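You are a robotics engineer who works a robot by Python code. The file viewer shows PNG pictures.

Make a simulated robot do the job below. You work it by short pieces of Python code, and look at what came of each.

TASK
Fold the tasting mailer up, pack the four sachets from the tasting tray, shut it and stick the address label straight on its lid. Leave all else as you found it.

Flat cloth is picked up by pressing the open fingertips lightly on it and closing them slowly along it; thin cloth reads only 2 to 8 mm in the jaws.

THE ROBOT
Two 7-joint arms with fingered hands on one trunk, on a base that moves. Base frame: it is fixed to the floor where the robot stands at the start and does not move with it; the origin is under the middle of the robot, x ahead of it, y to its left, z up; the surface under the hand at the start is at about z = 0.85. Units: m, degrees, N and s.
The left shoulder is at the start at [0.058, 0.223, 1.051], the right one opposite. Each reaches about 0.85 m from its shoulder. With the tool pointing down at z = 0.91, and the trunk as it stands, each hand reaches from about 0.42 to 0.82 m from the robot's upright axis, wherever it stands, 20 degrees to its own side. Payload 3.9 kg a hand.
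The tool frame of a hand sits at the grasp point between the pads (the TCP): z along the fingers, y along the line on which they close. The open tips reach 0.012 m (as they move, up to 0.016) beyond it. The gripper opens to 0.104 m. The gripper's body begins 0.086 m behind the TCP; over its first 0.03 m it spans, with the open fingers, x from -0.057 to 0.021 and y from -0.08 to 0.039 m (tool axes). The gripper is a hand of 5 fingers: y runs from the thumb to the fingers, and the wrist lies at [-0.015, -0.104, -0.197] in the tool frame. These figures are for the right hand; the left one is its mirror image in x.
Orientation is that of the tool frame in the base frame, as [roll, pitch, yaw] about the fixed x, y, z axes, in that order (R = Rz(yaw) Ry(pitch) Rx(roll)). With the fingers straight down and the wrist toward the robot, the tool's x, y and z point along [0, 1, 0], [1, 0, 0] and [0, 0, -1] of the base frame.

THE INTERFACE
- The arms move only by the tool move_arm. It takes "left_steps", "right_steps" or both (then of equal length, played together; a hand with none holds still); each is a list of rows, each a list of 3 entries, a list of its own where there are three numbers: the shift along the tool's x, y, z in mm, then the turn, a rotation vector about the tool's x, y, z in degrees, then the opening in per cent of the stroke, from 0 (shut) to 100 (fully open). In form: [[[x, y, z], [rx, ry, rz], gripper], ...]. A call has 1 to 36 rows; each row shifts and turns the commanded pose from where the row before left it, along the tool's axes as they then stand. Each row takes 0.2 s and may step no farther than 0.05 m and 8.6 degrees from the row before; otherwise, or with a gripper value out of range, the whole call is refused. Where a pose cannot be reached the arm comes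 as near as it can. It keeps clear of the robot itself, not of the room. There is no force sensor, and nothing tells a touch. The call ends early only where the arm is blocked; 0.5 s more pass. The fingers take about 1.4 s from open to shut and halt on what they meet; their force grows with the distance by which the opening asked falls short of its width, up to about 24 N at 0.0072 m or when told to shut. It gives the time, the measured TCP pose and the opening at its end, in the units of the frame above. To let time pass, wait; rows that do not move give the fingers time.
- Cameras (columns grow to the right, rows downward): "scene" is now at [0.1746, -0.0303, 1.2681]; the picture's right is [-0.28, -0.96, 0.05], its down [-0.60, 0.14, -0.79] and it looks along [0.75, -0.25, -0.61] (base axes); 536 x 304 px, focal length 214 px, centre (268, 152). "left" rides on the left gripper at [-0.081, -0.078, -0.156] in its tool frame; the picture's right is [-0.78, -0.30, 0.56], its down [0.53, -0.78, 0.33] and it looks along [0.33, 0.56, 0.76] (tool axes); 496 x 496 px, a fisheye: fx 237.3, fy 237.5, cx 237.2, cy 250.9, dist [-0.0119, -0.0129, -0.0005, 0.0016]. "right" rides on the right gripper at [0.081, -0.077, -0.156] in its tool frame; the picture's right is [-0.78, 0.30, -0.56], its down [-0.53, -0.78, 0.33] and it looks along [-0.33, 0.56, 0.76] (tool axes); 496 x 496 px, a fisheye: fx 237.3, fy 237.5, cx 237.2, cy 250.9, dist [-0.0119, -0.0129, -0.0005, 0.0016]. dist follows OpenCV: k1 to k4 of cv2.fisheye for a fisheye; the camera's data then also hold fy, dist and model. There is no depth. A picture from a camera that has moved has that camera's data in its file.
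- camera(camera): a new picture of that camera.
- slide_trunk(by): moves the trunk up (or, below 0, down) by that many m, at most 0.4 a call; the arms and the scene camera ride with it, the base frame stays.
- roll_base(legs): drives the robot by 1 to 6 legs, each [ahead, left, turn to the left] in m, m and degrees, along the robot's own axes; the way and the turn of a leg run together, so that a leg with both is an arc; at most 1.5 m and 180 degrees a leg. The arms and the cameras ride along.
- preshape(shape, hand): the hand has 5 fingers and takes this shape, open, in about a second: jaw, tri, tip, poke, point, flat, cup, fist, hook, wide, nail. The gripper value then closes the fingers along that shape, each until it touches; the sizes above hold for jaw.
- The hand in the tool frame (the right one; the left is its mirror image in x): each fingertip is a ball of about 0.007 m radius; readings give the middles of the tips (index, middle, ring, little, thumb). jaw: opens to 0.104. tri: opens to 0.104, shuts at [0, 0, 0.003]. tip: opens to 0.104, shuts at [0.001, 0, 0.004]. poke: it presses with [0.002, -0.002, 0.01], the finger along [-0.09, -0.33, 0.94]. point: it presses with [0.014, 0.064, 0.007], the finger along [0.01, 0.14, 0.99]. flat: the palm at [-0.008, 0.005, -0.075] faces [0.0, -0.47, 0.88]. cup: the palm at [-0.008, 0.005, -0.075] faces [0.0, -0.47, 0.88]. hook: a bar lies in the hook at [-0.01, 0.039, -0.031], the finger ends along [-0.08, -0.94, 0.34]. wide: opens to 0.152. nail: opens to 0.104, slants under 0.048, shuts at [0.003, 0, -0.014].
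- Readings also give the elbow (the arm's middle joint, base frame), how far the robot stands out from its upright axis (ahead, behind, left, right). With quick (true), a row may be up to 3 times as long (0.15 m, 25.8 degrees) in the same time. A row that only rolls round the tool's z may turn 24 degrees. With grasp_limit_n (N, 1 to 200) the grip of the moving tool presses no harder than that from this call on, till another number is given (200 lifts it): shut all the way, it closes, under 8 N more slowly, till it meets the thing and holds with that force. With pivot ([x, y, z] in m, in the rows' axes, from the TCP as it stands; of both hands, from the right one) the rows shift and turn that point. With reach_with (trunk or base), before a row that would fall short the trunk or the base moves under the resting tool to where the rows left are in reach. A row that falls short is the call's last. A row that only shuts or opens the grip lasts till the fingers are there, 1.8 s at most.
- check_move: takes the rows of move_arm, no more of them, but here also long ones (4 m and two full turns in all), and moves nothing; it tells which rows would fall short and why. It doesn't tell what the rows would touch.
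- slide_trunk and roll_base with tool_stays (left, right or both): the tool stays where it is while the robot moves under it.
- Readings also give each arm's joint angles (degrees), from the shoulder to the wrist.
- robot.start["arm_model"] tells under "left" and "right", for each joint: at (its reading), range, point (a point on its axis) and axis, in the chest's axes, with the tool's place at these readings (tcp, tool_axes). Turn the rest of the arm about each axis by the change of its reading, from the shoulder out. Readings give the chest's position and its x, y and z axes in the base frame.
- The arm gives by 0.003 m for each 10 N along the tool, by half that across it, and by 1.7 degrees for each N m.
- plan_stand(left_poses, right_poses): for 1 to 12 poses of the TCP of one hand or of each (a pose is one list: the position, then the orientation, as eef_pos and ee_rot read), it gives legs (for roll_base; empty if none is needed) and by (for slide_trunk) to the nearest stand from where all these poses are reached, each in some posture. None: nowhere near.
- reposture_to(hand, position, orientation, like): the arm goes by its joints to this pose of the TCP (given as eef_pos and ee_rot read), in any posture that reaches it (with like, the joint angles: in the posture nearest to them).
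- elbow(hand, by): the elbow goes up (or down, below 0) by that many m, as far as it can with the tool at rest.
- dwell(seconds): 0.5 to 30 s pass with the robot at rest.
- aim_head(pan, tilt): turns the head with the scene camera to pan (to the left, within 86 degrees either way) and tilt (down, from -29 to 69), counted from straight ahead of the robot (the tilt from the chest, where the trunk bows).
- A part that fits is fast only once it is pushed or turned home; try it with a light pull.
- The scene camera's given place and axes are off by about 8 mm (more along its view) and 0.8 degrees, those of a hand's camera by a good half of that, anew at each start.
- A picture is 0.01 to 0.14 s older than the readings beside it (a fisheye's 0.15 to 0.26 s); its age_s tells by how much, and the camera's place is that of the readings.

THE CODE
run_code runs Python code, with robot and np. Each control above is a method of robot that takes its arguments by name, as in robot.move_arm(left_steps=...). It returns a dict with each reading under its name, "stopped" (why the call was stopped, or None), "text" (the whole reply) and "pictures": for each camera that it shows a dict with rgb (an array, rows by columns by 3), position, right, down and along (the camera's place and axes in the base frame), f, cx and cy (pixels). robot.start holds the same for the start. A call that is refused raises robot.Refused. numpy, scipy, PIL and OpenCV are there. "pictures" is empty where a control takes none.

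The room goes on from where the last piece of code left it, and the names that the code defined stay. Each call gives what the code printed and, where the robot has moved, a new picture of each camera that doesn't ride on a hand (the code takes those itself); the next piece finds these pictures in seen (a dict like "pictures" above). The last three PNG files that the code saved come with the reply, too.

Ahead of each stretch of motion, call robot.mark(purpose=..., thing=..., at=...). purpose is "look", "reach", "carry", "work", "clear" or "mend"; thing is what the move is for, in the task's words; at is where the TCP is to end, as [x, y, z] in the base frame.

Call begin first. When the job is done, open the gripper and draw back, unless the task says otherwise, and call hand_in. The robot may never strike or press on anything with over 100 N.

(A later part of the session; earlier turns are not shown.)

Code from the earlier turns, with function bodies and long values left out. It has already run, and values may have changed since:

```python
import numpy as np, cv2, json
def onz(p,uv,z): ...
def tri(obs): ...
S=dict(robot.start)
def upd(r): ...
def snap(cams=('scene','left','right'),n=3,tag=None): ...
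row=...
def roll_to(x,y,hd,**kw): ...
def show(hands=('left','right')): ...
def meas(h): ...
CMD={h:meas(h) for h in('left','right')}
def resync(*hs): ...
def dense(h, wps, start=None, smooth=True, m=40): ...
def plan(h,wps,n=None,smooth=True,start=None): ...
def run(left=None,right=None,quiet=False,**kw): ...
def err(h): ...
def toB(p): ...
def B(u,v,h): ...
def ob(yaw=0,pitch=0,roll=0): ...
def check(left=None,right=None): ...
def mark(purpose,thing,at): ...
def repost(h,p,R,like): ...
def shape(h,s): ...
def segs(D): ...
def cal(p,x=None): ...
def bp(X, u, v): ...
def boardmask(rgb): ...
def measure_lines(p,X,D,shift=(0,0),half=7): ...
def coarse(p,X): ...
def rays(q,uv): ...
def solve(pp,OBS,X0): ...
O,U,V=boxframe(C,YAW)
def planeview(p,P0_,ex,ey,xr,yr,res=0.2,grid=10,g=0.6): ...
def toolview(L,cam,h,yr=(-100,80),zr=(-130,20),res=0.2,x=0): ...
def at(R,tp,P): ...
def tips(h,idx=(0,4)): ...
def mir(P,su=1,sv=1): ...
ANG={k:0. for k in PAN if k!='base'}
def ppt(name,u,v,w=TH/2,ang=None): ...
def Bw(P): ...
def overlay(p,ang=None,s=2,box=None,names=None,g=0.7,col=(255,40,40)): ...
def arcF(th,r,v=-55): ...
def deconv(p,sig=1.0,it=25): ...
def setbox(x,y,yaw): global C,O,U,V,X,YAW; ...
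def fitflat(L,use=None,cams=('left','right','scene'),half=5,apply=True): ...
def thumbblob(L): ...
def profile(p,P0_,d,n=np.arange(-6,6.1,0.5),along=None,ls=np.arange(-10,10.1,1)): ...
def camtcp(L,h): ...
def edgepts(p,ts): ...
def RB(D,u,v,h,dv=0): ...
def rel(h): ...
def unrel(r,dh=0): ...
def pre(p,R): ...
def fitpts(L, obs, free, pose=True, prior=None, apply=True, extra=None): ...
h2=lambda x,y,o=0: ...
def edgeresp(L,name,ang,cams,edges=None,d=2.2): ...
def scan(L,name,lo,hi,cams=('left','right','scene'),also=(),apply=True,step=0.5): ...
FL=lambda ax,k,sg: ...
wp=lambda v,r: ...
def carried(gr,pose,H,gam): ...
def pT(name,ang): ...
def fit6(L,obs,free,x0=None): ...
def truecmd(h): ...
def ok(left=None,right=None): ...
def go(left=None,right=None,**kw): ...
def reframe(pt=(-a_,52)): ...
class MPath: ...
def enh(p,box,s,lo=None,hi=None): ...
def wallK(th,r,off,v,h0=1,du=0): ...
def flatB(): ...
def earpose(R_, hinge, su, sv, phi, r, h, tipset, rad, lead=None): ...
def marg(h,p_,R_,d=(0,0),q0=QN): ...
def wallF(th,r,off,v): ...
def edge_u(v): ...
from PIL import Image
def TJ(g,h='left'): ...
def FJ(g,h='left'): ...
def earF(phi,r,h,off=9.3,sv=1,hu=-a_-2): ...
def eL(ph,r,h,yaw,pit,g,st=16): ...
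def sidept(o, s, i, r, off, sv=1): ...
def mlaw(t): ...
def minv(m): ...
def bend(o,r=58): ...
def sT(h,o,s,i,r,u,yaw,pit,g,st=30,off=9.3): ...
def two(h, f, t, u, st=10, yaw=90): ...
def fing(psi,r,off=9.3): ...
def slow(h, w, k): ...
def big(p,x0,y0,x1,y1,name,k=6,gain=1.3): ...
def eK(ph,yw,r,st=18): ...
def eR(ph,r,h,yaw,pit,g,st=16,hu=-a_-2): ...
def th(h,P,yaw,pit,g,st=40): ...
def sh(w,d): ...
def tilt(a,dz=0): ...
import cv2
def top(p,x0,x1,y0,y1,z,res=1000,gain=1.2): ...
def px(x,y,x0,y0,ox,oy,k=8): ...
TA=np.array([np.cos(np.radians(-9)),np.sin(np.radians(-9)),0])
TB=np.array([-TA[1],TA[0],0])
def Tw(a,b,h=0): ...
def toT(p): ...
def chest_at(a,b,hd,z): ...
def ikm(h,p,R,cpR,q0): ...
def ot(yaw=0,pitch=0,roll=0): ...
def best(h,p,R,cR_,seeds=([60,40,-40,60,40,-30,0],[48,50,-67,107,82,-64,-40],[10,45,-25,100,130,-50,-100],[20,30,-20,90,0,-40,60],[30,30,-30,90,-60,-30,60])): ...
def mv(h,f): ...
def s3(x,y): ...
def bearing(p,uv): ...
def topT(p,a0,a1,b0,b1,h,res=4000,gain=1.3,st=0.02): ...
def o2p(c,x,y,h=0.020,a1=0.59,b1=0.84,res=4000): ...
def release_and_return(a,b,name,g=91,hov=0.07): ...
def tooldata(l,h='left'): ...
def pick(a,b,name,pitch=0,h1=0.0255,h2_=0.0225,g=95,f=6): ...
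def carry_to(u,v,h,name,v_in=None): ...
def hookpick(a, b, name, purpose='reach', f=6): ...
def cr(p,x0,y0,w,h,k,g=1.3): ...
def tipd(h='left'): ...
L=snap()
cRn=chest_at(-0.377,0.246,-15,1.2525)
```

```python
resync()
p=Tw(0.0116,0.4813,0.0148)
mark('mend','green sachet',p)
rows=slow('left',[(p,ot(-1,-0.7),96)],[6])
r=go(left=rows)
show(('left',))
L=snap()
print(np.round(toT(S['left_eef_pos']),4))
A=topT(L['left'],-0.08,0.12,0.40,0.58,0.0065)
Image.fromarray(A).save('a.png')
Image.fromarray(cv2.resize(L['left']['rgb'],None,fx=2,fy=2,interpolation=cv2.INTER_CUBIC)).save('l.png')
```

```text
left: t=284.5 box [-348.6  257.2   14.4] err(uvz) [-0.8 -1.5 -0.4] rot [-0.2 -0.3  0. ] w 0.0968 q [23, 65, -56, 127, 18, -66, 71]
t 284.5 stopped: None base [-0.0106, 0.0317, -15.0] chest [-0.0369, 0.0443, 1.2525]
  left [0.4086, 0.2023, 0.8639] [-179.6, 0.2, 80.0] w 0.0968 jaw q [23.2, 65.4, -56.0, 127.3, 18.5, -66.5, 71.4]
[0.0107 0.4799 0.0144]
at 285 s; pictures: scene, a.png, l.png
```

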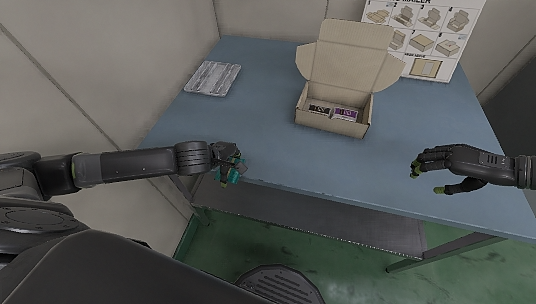

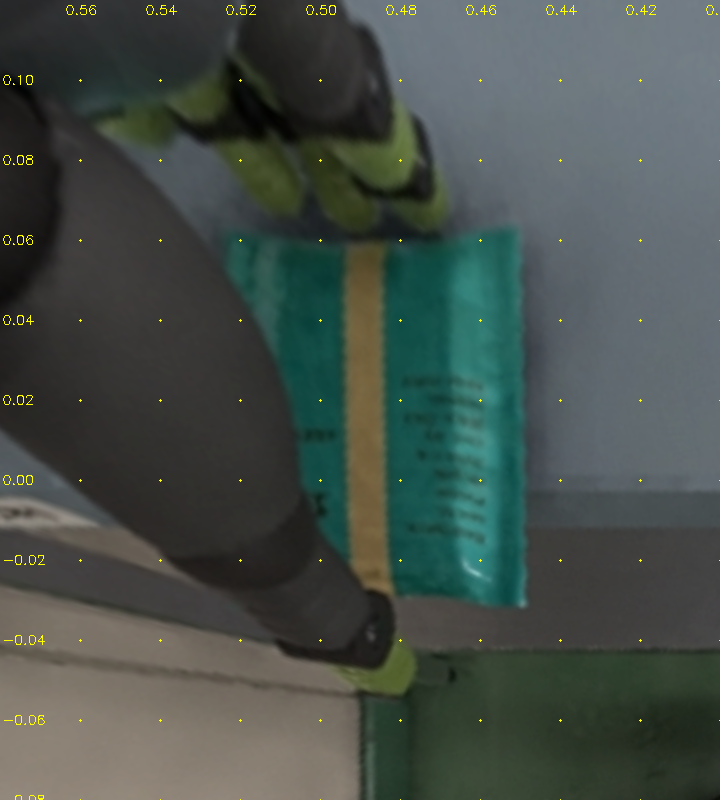

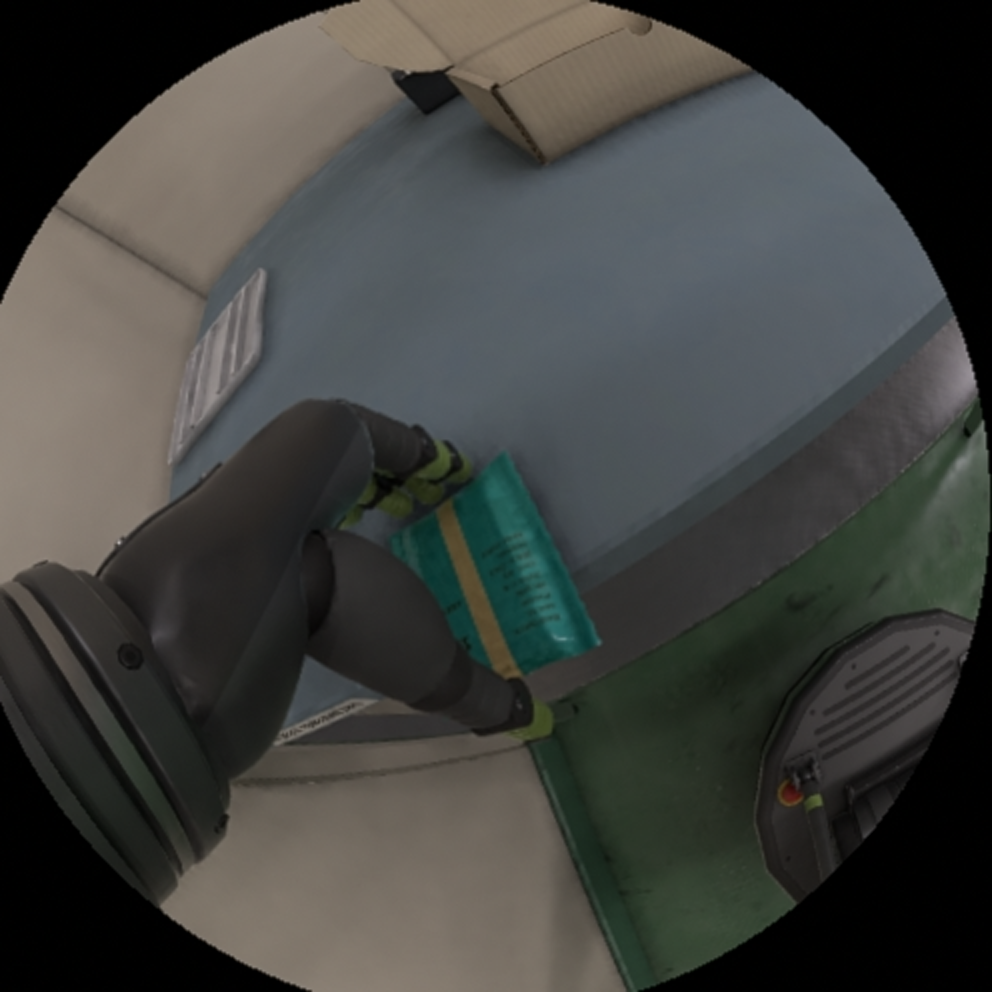

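```python
def tT(P,yaw,pit,g,h='left'):
    R=ot(yaw,pit,0)
    return (at(R,TJ(g,h),Tw(*(np.array(P)/1000))),R,g)
pg=Tw(-0.0115,0.4915,0.0075)
w=[tT((-45,484,12),-5,15,96),tT((-48,497,-3),-35,42,70),tT((-42,505,-22),-62,55,48),(pg,ot(-72,56,0),45)]
for x in w: print(np.round(toT(x[0])*1000,1))
rows=plan('left',w)
print(len(rows)); print(ok(left=rows))
```

```text
[ 10.  479.2  29.7]
[-22.5 479.1  28.8]
[-34.2 490.3   6.6]
[-11.5 491.5   7.5]
13
left hand would fall short: row 11, 12, 13 (row 11: joint 3, 7 at its end (1 is at the shoulder); short by 0.005 m and 5.0 degrees; another posture of the arm reaches the last pose; with reach_with the robot looks for a place from which the rows are in reach)
left fingertips at the last pose, as now bent (base frame): [[0.388, 0.182, 0.902], [0.405, 0.184, 0.901], [0.42, 0.189, 0.903], [0.434, 0.208, 0.912], [0.384, 0.247, 0.807]]
False
at 285 s; pictures: scene
```

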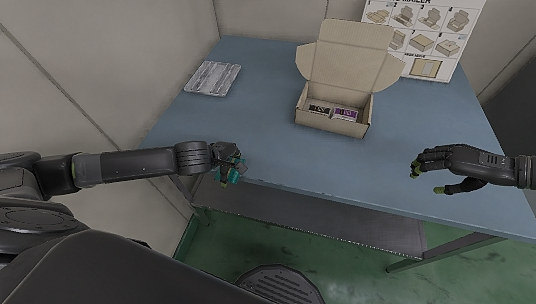

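```python
import io,contextlib
def chk(left=None,right=None):
    kw={}
    if left is not None: kw['left_steps']=left
    if right is not None: kw['right_steps']=right
    r=robot.check_move(**kw)
    t=r['text']
    return ' | '.join([l[:200] for l in t.split('\n') if 'fingertips' not in l])
for yaw,pit in [(-85,42),(-85,48),(-80,50),(-75,50),(-75,55),(-60,50),(-60,62),(-45,62),(-45,70),(-30,65)]:
  for mid in ['yawfirst','pitchfirst']:
    if mid=='yawfirst':
        w=[tT((-45,484,12),-12,12,96),tT((-48,497,3),yaw*0.8,25,70),tT((-42,505,-22),yaw,pit,48),(pg,ot(yaw,pit,0),45)]
    else:
        w=[tT((-45,484,12),-2,15,96),tT((-48,497,-3),yaw*0.2,pit*0.9,70),tT((-42,505,-22),yaw*0.8,pit,48),(pg,ot(yaw,pit,0),45)]
    rows=plan('left',w)
    print(yaw,pit,mid,len(rows),chk(left=rows))
```

```text
Traceback (most recent call last):
  File "code141", line 16, in <module>
    print(yaw,pit,mid,len(rows),chk(left=rows))
                                ~~~^^^^^^^^^^^
  File "code141", line 6, in chk
    r=robot.check_move(**kw)
Refused: [0.25629169327559337, 0.9631804926116359 is not a number from -400 to 400
at 285 s; pictures: none, as the robot has not moved
```

```python
def chk(left=None,right=None):
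    b=io.StringIO()
    with contextlib.redirect_stdout(b):
        r=ok(left=left,right=right)
    return 'OK' if r else ' | '.join([l[:150] for l in b.getvalue().split('\n') if 'fingertips' not in l and l])
for yaw,pit in [(-85,42),(-85,48),(-80,50),(-75,50),(-75,55),(-60,50),(-60,62),(-45,62),(-45,70),(-30,65)]:
  for mid in ['yawfirst','pitchfirst']:
    if mid=='yawfirst':
        w=[tT((-45,484,12),-12,12,96),tT((-48,497,3),yaw*0.8,25,70),tT((-42,505,-22),yaw,pit,48),(pg,ot(yaw,pit,0),45)]
    else:
        w=[tT((-45,484,12),-2,15,96),tT((-48,497,-3),yaw*0.2,pit*0.9,70),tT((-42,505,-22),yaw*0.8,pit,48),(pg,ot(yaw,pit,0),45)]
    rows=plan('left',w)
    print(yaw,pit,mid,len(rows),chk(left=rows))
print(robot.start['arm_model']['left'])
```

```text
-85 42 yawfirst 14 OK
-85 42 pitchfirst 15 left hand would fall short: row 11, 12, 13, 14, 15 (row 11: joint 7 at its end (1 is at the shoulder); short by 0.004 m and 6.0 degrees; another postu
-85 48 yawfirst 15 OK
-85 48 pitchfirst 16 left hand would fall short: row 12, 13, 14, 15, 16 (row 12: joint 3, 7 at its end (1 is at the shoulder); short by 0.002 m and 3.0 degrees; another po
-80 50 yawfirst 14 OK
-80 50 pitchfirst 15 left hand would fall short: row 12, 13, 14, 15 (row 12: joint 3, 7 at its end (1 is at the shoulder); short by 0.002 m and 4.0 degrees; another postur
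-75 50 yawfirst 14 OK
-75 50 pitchfirst 15 left hand would fall short: row 13, 14, 15 (row 13: joint 3, 7 at its end (1 is at the shoulder); short by 0.001 m and 7.0 degrees; another posture of
-75 55 yawfirst 14 OK
-75 55 pitchfirst 15 left hand would fall short: row 13, 14, 15 (row 13: joint 3, 7 at its end (1 is at the shoulder); short by 0.002 m and 7.0 degrees; another posture of
-60 50 yawfirst 12 OK
-60 50 pitchfirst 13 left hand would fall short: row 13 (row 13: joint 3, 7 at its end (1 is at the shoulder); short by 0.015 m and 8.0 degrees; another posture of the arm
-60 62 yawfirst 13 OK
-60 62 pitchfirst 14 left hand would fall short: row 14 (row 14: joint 3, 7 at its end (1 is at the shoulder); short by 0.017 m and 7.0 degrees; another posture of the arm
-45 62 yawfirst 12 OK
-45 62 pitchfirst 13 OK
-45 70 yawfirst 13 OK
-45 70 pitchfirst 14 OK
-30 65 yawfirst 11 OK
-30 65 pitchfirst 12 OK
{'at': [103.67, 13.31, -55.43, 79.36, 52.29, -105.56, 50.69], 'range': [[-66.0, 170.0], [-23.0, 147.0], [-147.0, 147.0], [2.0, 144.0], [-164.0, 164.0], [-115.0, 115.0], [-172.0, 172.0]], 'point': [[0.0377, 0.1551, 0.0001], [0.0377, 0.2246, 0.0], [0.1306, 0.2472, 0.0228], [0.3483, 0.284, 0.0879], [0.3882, 0.2195, 0.1512], [0.434, 0.0665, 0.2807], [0.474, 0.0664, 0.243]], 'axis': [[-0.0002, -1.0, 0.0014], [-0.2384, 0.0014, 0.9712], [-0.9451, -0.2304, -0.2317], [0.3231, -0.5533, -0.7678], [-0.2224, 0.7442, -0.6299], [-0.5301, -0.6345, -0.5625], [-0.7286, 0.0015, 0.6849]], 'slides': [False, False, False, False, False, False, False], 'tcp': [0.5704, 0.0511, 0.1041], 'tool_axes': [[0.0003, 1.0, -0.0019], [0.9855, 0.0001, 0.1697], [0.1697, -0.0019, -0.9855]]}
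at 285 s; pictures: scene
```

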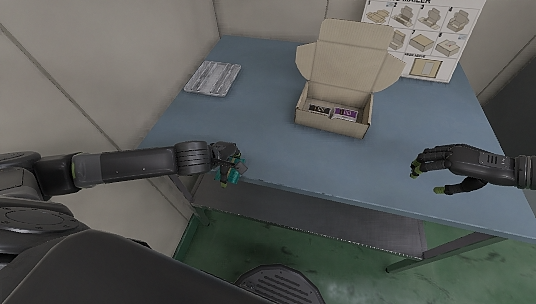

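```python
yaw,pit=-75,55
w=[tT((-46,484,12),-12,13,96),tT((-51,497,4),yaw*0.8,26,70),tT((-45,505,-22),yaw,pit,48),(pg,ot(yaw,pit,0),45)]
mark('reach','green sachet',pg)
rows=plan('left',w)
r=go(left=rows)
show(('left',))
L=snap()
print(np.round(toT(S['left_eef_pos']),4))
for t in S['left_fingertips']: print(np.round(toT(t)*1000,1))
print(np.round(toT(S['left_elbow']),3))
A=topT(L['left'],-0.08,0.12,0.40,0.58,0.0065)
Image.fromarray(A).save('a.png')
Image.fromarray(cv2.resize(L['left']['rgb'],None,fx=2,fy=2,interpolation=cv2.INTER_CUBIC)).save('l.png')
big(L['right'],130,110,230,190,'r.png',k=8)
```

```text
left: t=287.8 box [-372.3  266.6    6.5] err(uvz) [-0.6  0.  -1. ] rot [ 0.1 -0.2 -0.2] w 0.0467 q [-6, 48, -14, 75, -30, 75, 62]
t 287.8 stopped: None base [-0.0106, 0.0317, -15.0] chest [-0.0362, 0.0445, 1.2533]
  left [0.388, 0.2174, 0.856] [125.0, -0.2, 5.8] w 0.0467 jaw q [-5.7, 47.5, -13.6, 74.9, -29.8, 74.6, 62.1]
[-0.012   0.4916  0.0065]
[-372.1  245.7 -845.1]
[-354.7  247.1 -845.3]
[-339.1  250.7 -849.3]
[-324.2  255.4 -861.4]
[-356.5  185.3 -847.1]
[-0.323  0.71   0.182]
at 288 s; pictures: scene, a.png, l.png, r.png
```

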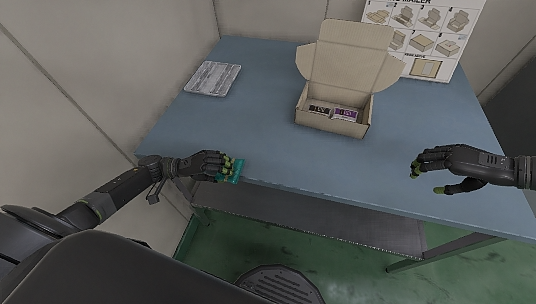

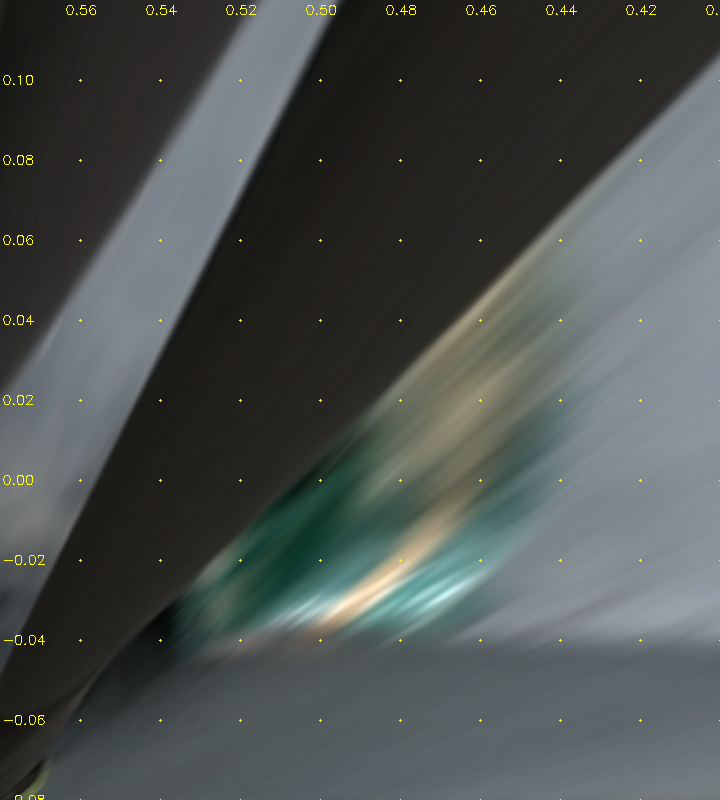

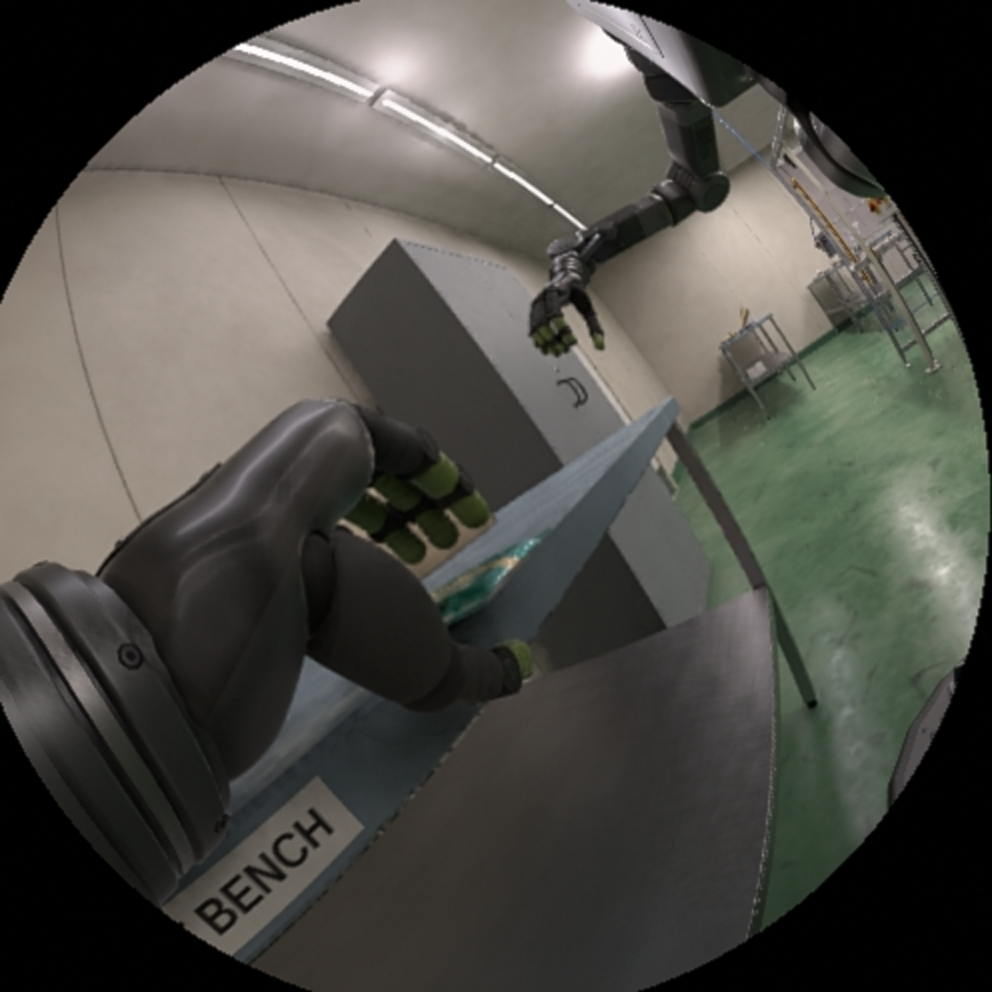

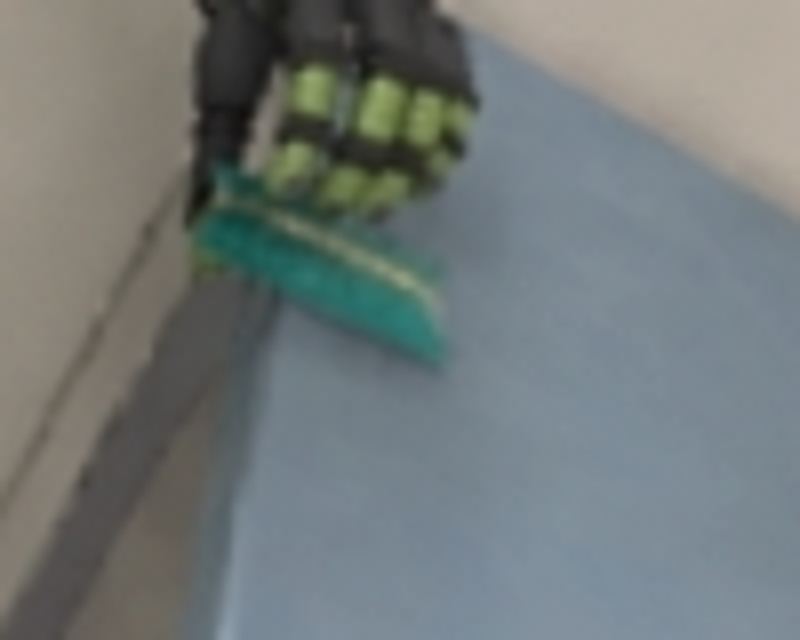

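```python
R=ot(-75,55,0)
w=[(Tw(-0.0105,0.4915,0.008),R,28),(Tw(-0.0105,0.4915,0.010),R,14),(Tw(-0.0105,0.4915,0.014),R,0),(Tw(-0.0105,0.4915,0.015),R,0)]
rows=slow('left',w,[2,2,2,2])
r=go(left=rows,grasp_limit_n=12)
L=snap()
print(tipd('left'),S['left_gripper_width'],np.round(np.array(S['left_fingertips'])*1000,1).tolist())
Image.fromarray(cv2.resize(L['left']['rgb'][150:400,130:380],None,fx=4,fy=4,interpolation=cv2.INTER_CUBIC)).save('l.png')
big(L['right'],130,110,230,190,'r.png',k=8)
big(L['scene'],180,130,270,200,'s.png',k=8)
```

```text
left: t=291.3 box [-371.   265.7   14.4] err(uvz) [-0.3 -1.  -0.6] rot [-0.  -0.2 -0. ] w 0.0138 q [-6, 48, -13, 76, -30, 74, 63]
21.1 0.0138 [[-6.0, 12.4, 2.7], [10.3, 12.3, 3.3], [27.8, 12.5, 0.3], [43.7, 10.7, -12.2], [-0.8, -8.7, 0.7]]
at 291 s; pictures: scene, l.png, r.png, s.png
```

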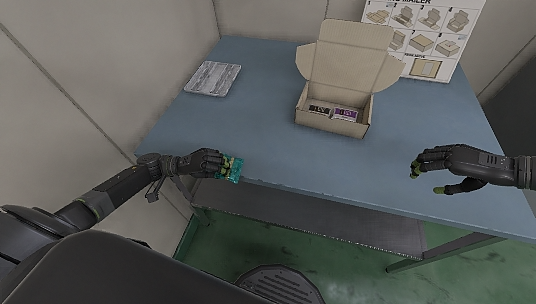

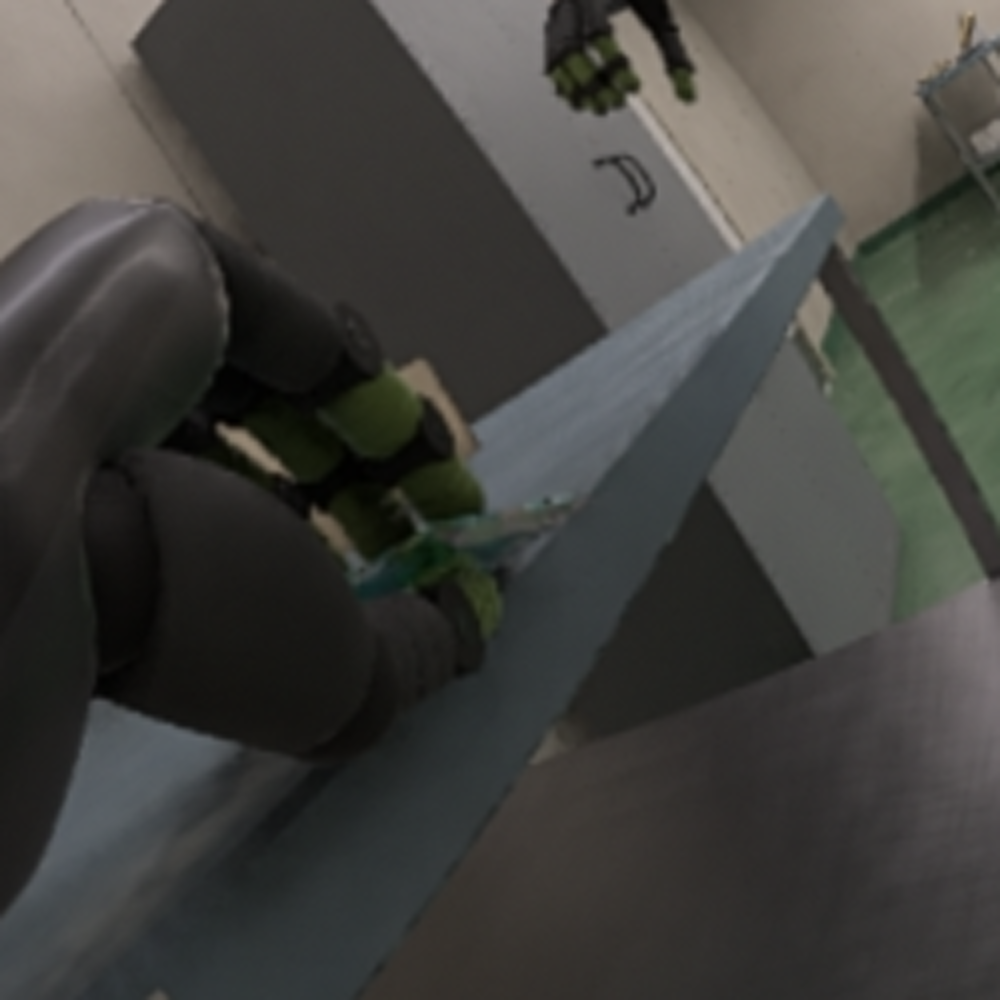

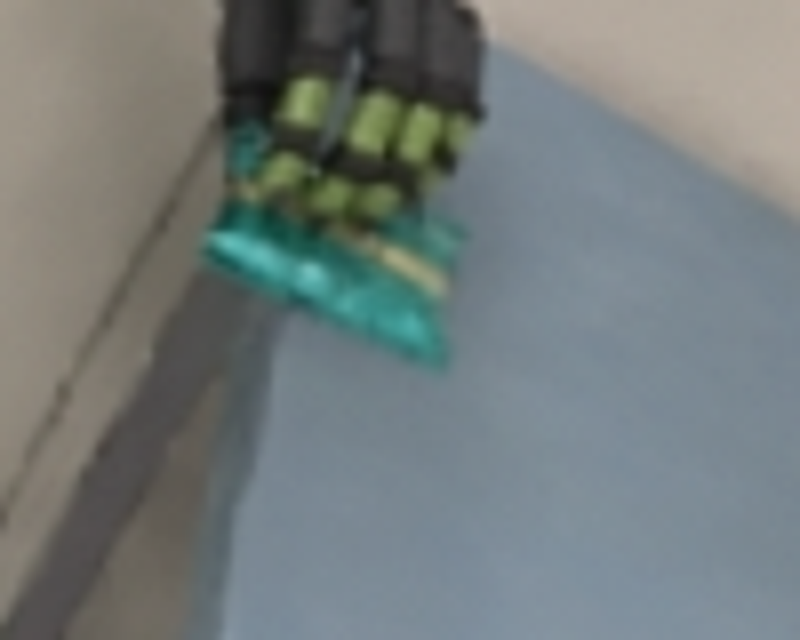

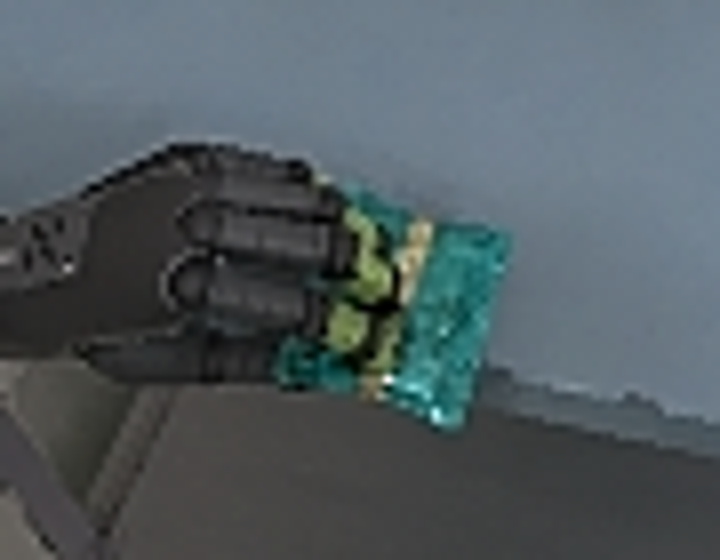

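```python
p2=Tw(0.05,0.4915,0.085)
mark('carry','green sachet',p2)
w=[(Tw(-0.0105,0.4915,0.035),ot(-75,54,0),0),(p2,ot(-76,44,0),0)]
rows=slow('left',w,[3,4])
r=go(left=rows)
L=snap()
print(tipd('left'),S['left_gripper_width'],np.round(np.array(S['left_fingertips'])*1000,1).tolist())
Image.fromarray(cv2.resize(L['left']['rgb'][150:400,130:380],None,fx=4,fy=4,interpolation=cv2.INTER_CUBIC)).save('l.png')
big(L['right'],150,90,250,170,'r.png',k=8)
big(L['scene'],180,90,280,170,'s.png',k=8)
```

```text
left: t=293.2 box [-308.8  270.6   83.8] err(uvz) [ 1.8 -2.  -1.2] rot [-0.1  0.3 -0.1] w 0.0133 q [6, 58, -19, 85, -35, 64, 81]
19.0 0.0133 [[-5.6, 11.1, 3.7], [11.7, 12.7, 2.9], [28.1, 10.9, 0.6], [42.5, 9.8, -11.4], [0.2, -7.9, 1.0]]
at 293 s; pictures: scene, l.png, r.png, s.png
```

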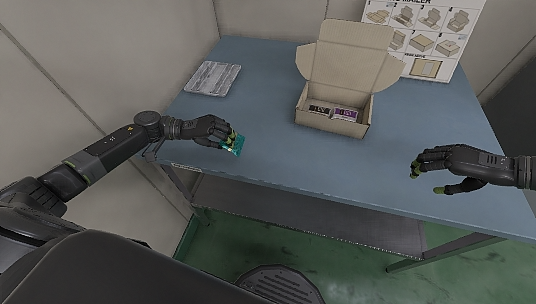

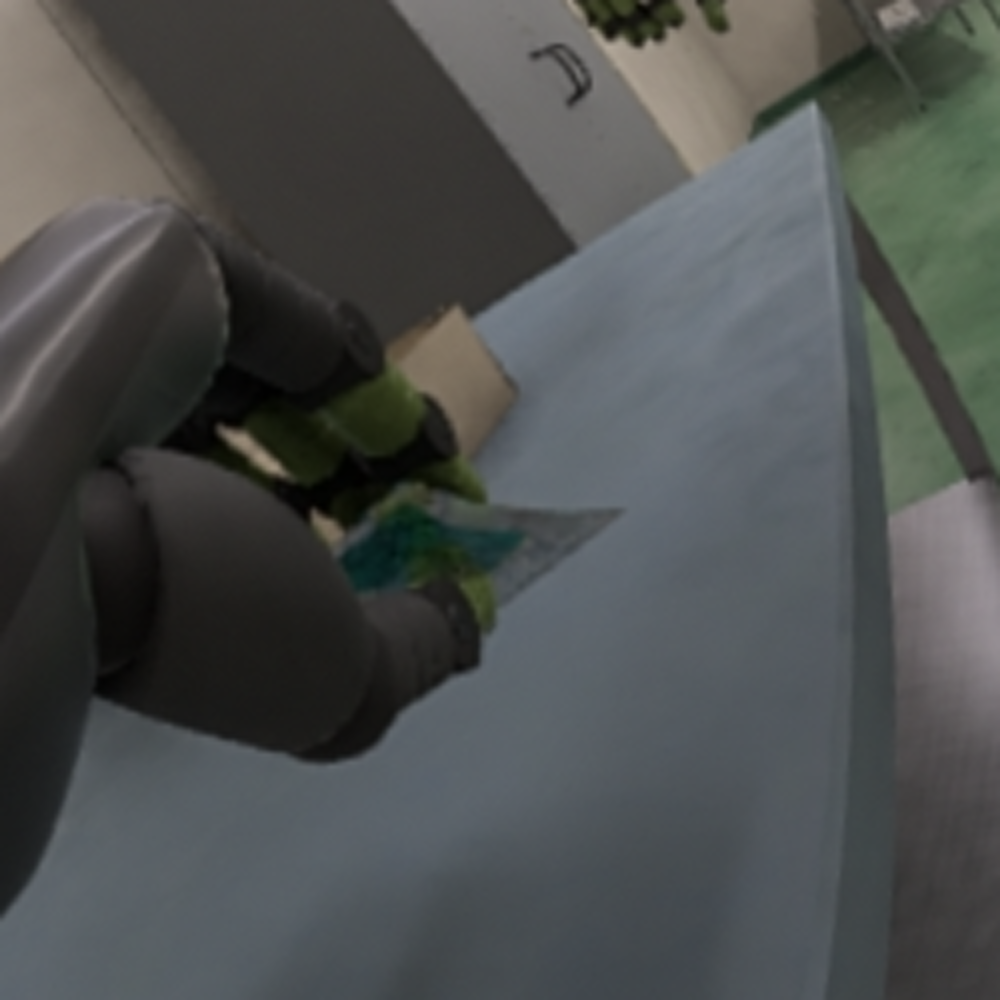

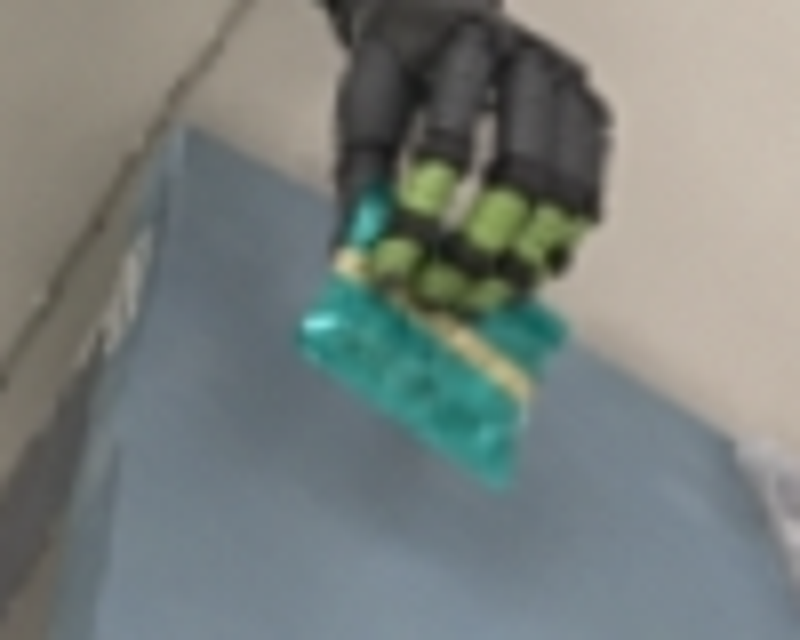

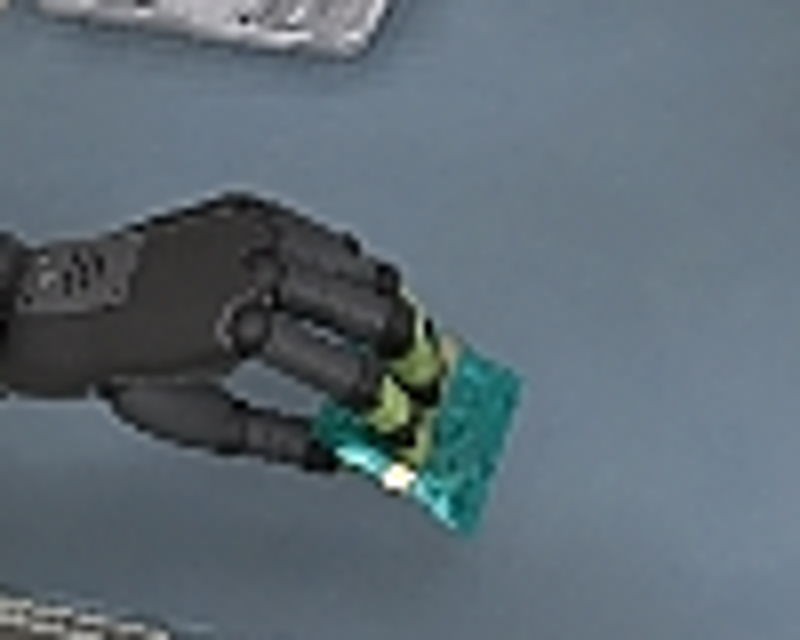

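```python
pL,RL=meas('left')
def tool_of(P,h='left'):
    p,R=meas(h); return R.T@(np.asarray(P)-p)*1000
for nm,s_,r_ in [('NR',(465,535),(303,340)),('FR',(522,378),(500,487)),('NL',(315,410),(372,195))]:
    o=tri([(L['scene'],(180+s_[0]/8-0.5,90+s_[1]/8-0.5)),(L['right'],(150+r_[0]/8-0.5,90+r_[1]/8-0.5))])
    P=o[0] if isinstance(o,tuple) else o
    print(nm,np.round(tool_of(P),1), o[1] if isinstance(o,tuple) else '')
print(np.round(ob(0,0,-80),2)); print(np.round(ob(60,0,-80),2)); print(np.round(ob(-90,0,0),2)); print(np.round(ob(0,0,0),2)); print(U,V)
```

```text
NR [-32.7   9.8  35.6] [array([-0.1,  0.2]), array([ 0.3, -0. ])]
FR [54.2 10.3 55.1] [array([-0.2,  0.6]), array([ 0.9, -0. ])]
NL [-12.1  -0.7 -30.2] [array([-0.5,  2.2]), array([ 2.5, -0.1])]
[[ 0.04  0.97 -0.25]
 [ 0.17 -0.25 -0.95]
 [-0.98  0.   -0.17]]
[[-0.12  0.7   0.7 ]
 [ 0.12  0.71 -0.69]
 [-0.98  0.   -0.17]]
[[ 0.97 -0.25  0.  ]
 [-0.25 -0.97  0.  ]
 [ 0.    0.   -1.  ]]
[[ 0.25  0.97  0.  ]
 [ 0.97 -0.25  0.  ]
 [ 0.    0.   -1.  ]]
[ 0.96779214 -0.25175062  0.        ] [0.25175062 0.96779214 0.        ]
at 293 s; pictures: none, as the robot has not moved
```

```python
from scipy.spatial.transform import Rotation as Ro
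def rows_of(h,poses):
    p,R=CMD[h][0],CMD[h][1]; out=[]
    for (q,Q,g) in [x[:3] for x in poses]:
        out.append([list(map(float,R.T@(q-p)*1000)),list(map(float,np.degrees(Ro.from_matrix(R.T@Q).as_rotvec()))),float(g)])
        p,R=q,Q
    return out
def chk2(h,poses,d=np.zeros(3),full=False):
    r=robot.check_move(**{h+'_steps':rows_of(h,[(x[0]-d,x[1],x[2]) for x in poses])})
    t=r['text']
    return t if full else ' | '.join([l[:170] for l in t.split('\n') if 'fingertips' not in l])
print(CMD['left'])
def lidP(phi,s,d,dl=90,sg=1,hu=82,hh=77):
    f=np.radians(phi); e=np.radians(dl)
    ld=np.array([-np.sin(f),0,np.cos(f)]); n=np.array([-np.cos(f),0,-np.sin(f)])
    return np.array([hu,sg*112,hh])+s*ld+d*(np.cos(e)*np.array([0,sg,0])+np.sin(e)*n)
def tuckP(phi,tau,d,v=0,off=0,hu=82,hh=77):
    f=np.radians(phi); e=np.radians(phi+tau)
    return np.array([hu-155*np.sin(f)-d*np.sin(e)+off*np.cos(e),v,hh+155*np.cos(f)+d*np.cos(e)+off*np.sin(e)])
seqL=[(B(-27,60,150),ob(-90,0,0),0),(B(-27,60,55),ob(-90,-15,0),0),(B(-27,60,150),ob(-90,0,0),0),(B(0,230,190),ob(-20,0,-50),30),(B(80,210,195),ob(0,0,-80),30),(B(*lidP(3,118,52,0)),ob(0,0,-80),0),(B(*lidP(3,118,52,25)),ob(45,0,-80),0),(B(*lidP(3,118,52,50)),ob(60,0,-80),0),(B(*lidP(3,118,52,97)),ob(60,0,-80),0),(B(*lidP(3,118,45,92)),ob(10,0,-80),0),(B(*lidP(55,118,45,92)),ob(10,0,-80),0),(B(20,170,150),ob(-60,20,-20),0),(B(95,30,130),ob(-80,10,0),0),(B(95,30,50),ob(-80,10,0),0)]
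seqR=[(B(60,-20,350),ob(20,10,0),30),(B(82,-10,290),ob(0,10,0),0),(B(*tuckP(13,75,55,-10)),ob(0,85,0),0),(B(-60,-60,255),ob(10,75,10),30),(B(0,-230,200),ob(20,20,60),30),(B(80,-210,195),ob(0,0,80),30),(B(*lidP(3,118,52,0,-1)),ob(0,0,80),0),(B(*lidP(3,118,52,25,-1)),ob(-45,0,80),0),(B(*lidP(3,118,52,50,-1)),ob(-60,0,80),0),(B(*lidP(3,118,52,97,-1)),ob(-60,0,80),0),(B(*lidP(3,118,45,92,-1)),ob(-10,0,80),0),(B(*lidP(55,118,45,92,-1)),ob(-10,0,80),0),(B(-60,-100,230),ob(20,20,30),90),(B(-50,0,210),ob(10,25,0),90),(B(-20,0,115),ob(10,25,0),90)]
for a in (-0.377,-0.30,-0.25,-0.21,-0.17,-0.13):
    d=(a+0.377)*TA+np.array([0,0,0])
    print(a,'L',chk2('left',seqL,d)); print(a,'R',chk2('right',seqR,d))
```

```text
(array([0.44927196, 0.2076271 , 0.9345    ]), array([[ 0.9961947 ,  0.06269459,  0.06054347],
       [ 0.08715574, -0.7166025 , -0.69201499],
       [ 0.        ,  0.69465837, -0.7193398 ]]))
-0.377 L left hand would fall short: row 1, 2, 3, 4, 5, 6, 7, 12, 13, 14 (row 1: the arm is stretched; short by 0.064 m and 8.0 degrees; no clear posture reaches the last pose fro
-0.377 R right hand would fall short: row 1, 2, 3, 5, 6, 7, 8 (row 1: the arm is stretched; short by 0.038 m and 4.0 degrees; another posture of the arm reaches the last pose; wit
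-0.3 L left hand would fall short: row 2, 5, 6, 12, 13, 14 (row 2: the arm is stretched; short by 0.009 m and 1.0 degrees; the last pose is in reach with the trunk moved by -0.3
-0.3 R right hand would fall short: row 6, 7 (row 6: the arm is stretched; short by 0.021 m and 5.0 degrees; another posture of the arm reaches the last pose; with reach_with th
-0.25 L left hand would fall short: row 13, 14 (row 13: joint 4 at its end (1 is at the shoulder); short by 0.067 m and 13.0 degrees; the last pose is in reach with the trunk mov
-0.25 R every row is in reach
-0.21 L left hand would fall short: row 14 (row 14: the arm is stretched; short by 0.065 m and 0.0 degrees; the last pose is in reach with the trunk moved by -0.05 m; with reach_
-0.21 R every row is in reach
-0.17 L every row is in reach
-0.17 R every row is in reach
-0.13 L every row is in reach
-0.13 R every row is in reach
at 293 s; pictures: scene
```

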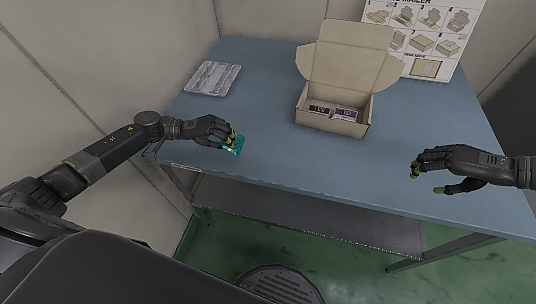

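```python
print(np.round(toT(S['right_eef_pos']),3),S['stands out'])
tg=Tw(-0.135,0.240,0)
mark('carry','green sachet',np.array(S['left_eef_pos'])+0.242*TA)
roll_to(tg[0],tg[1],-15)
resync()
upd(robot.aim_head(pan=0,tilt=55))
show()
L=snap()
print(np.round(toT([*S['robot x, y, heading'][:2],0]),4))
print(tipd('left'))
Image.fromarray(cv2.resize(L['scene']['rgb'],None,fx=2,fy=2,interpolation=cv2.INTER_CUBIC)).save('s.png')
Image.fromarray(cv2.resize(L['left']['rgb'],None,fx=2,fy=2,interpolation=cv2.INTER_CUBIC)).save('l.png')
Image.fromarray(cv2.resize(L['right']['rgb'],None,fx=2,fy=2,interpolation=cv2.INTER_CUBIC)).save('r.png')
```

```text
[ 0.017 -0.023  0.142] [0.479, 0.321, 0.568, 0.591]
t 296.7 stopped: None base [0.2267, -0.0069, -15.1] chest [0.1999, 0.0031, 1.2535]
  left [0.6853, 0.1644, 0.933] [135.8, 0.2, 5.0] w 0.0095 jaw q [6.1, 58.0, -18.5, 85.0, -35.2, 63.6, 80.6]
  right [0.57, -0.3374, 0.9912] [162.1, 0.0, 150.2] w 0.0466 jaw q [37.8, 65.6, -43.0, 102.2, 116.4, -57.1, -60.8]
[-0.1363  0.2448 -0.8495]
18.9
at 297 s; pictures: scene, s.png, l.png, r.png
```

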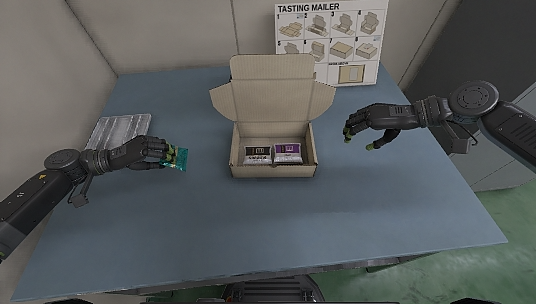

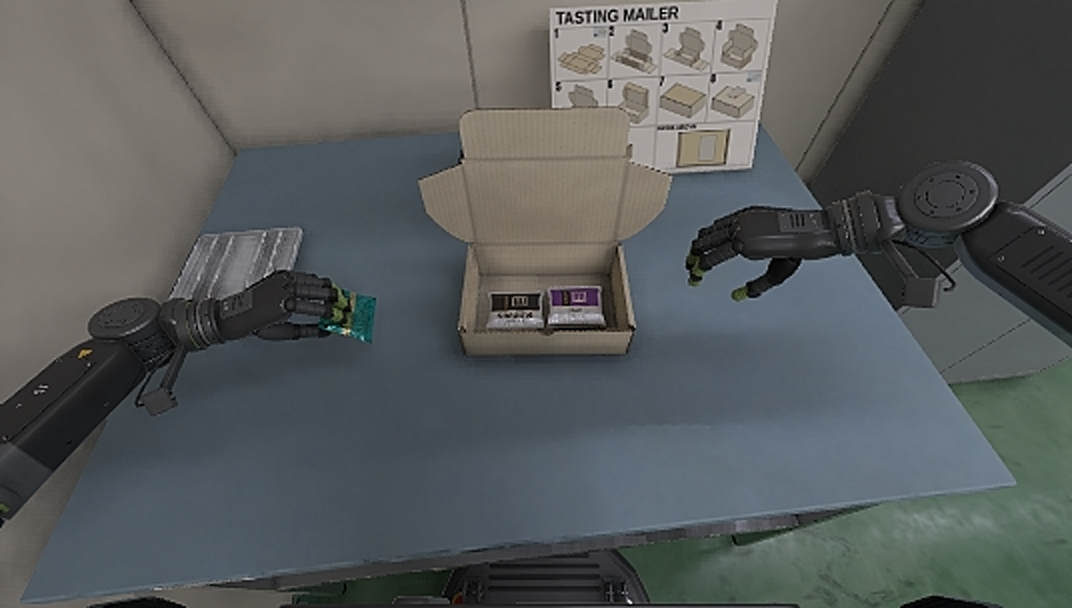

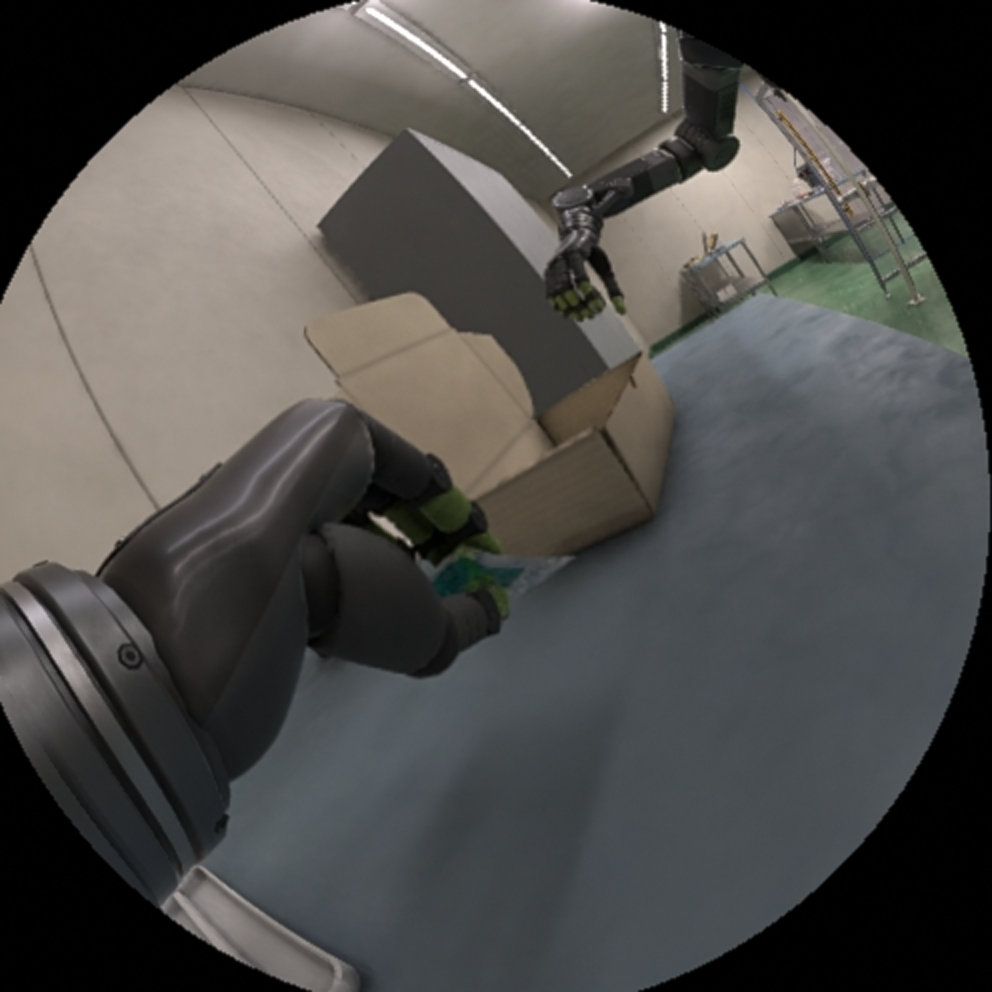

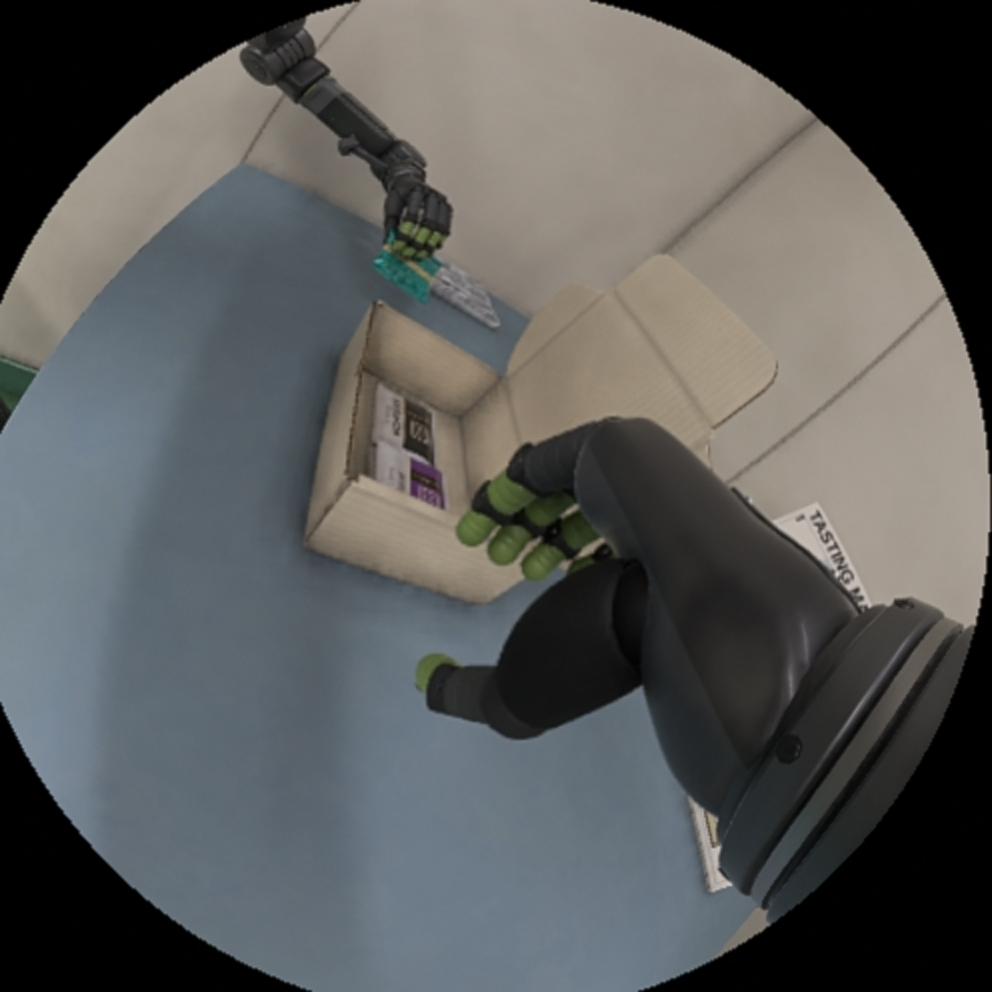

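```python
print(ANG)
res=icp(L,free=('lid','T','Dl','Dr','F'))
print(res)
ov(L)
flatB()
for uv in [(487,292),(543,290),(545,328),(487,330)]:
    print(np.round(toB(onz(L['scene'],h2(*uv),0.8495+0.009)),1))
for uv in [(549,288),(602,285),(606,327),(548,328)]:
    print(np.round(toB(onz(L['scene'],h2(*uv),0.8495+0.022)),1))
print(np.round(toB(S['left_eef_pos'])),np.round(toB(S['right_eef_pos'])))
```

```text
{'F': 86.8538998869714, 'K': 87.33185473027125, 'lid': -1.3013881050424012, 'T': 0.0, 'Fel': 90, 'Kel': 90, 'Dl': -0.5922215699496303, 'Ol': 87.98171619456141, 'Sl': 90, 'Il': 90, 'Fer': 90, 'Ker': 90, 'Dr': 0.0, 'Or': 92.62135931674278, 'Sr': 90, 'Ir': 90}
moved [-0.1 -0.8 -0.2] {'lid': (-2.5, 0), 'T': (8.0, 86), 'Dl': (2.9, 66), 'Dr': (9.3, 47), 'F': (87.6, 100)} inliers 478 / 543
None
[33.1 94.2  9. ]
[37.4 -1.1  9. ]
[-38.7  -3.7   9. ]
[-42.5  89.2   9. ]
[ 31.9 -11.   22. ]
[  38.3 -100.3   22. ]
[-44.9 -99.3  22. ]
[-46.8  -8.1  22. ]
[-72. 291.  84.] [ -56. -224.  142.]
at 297 s; pictures: a.png
```

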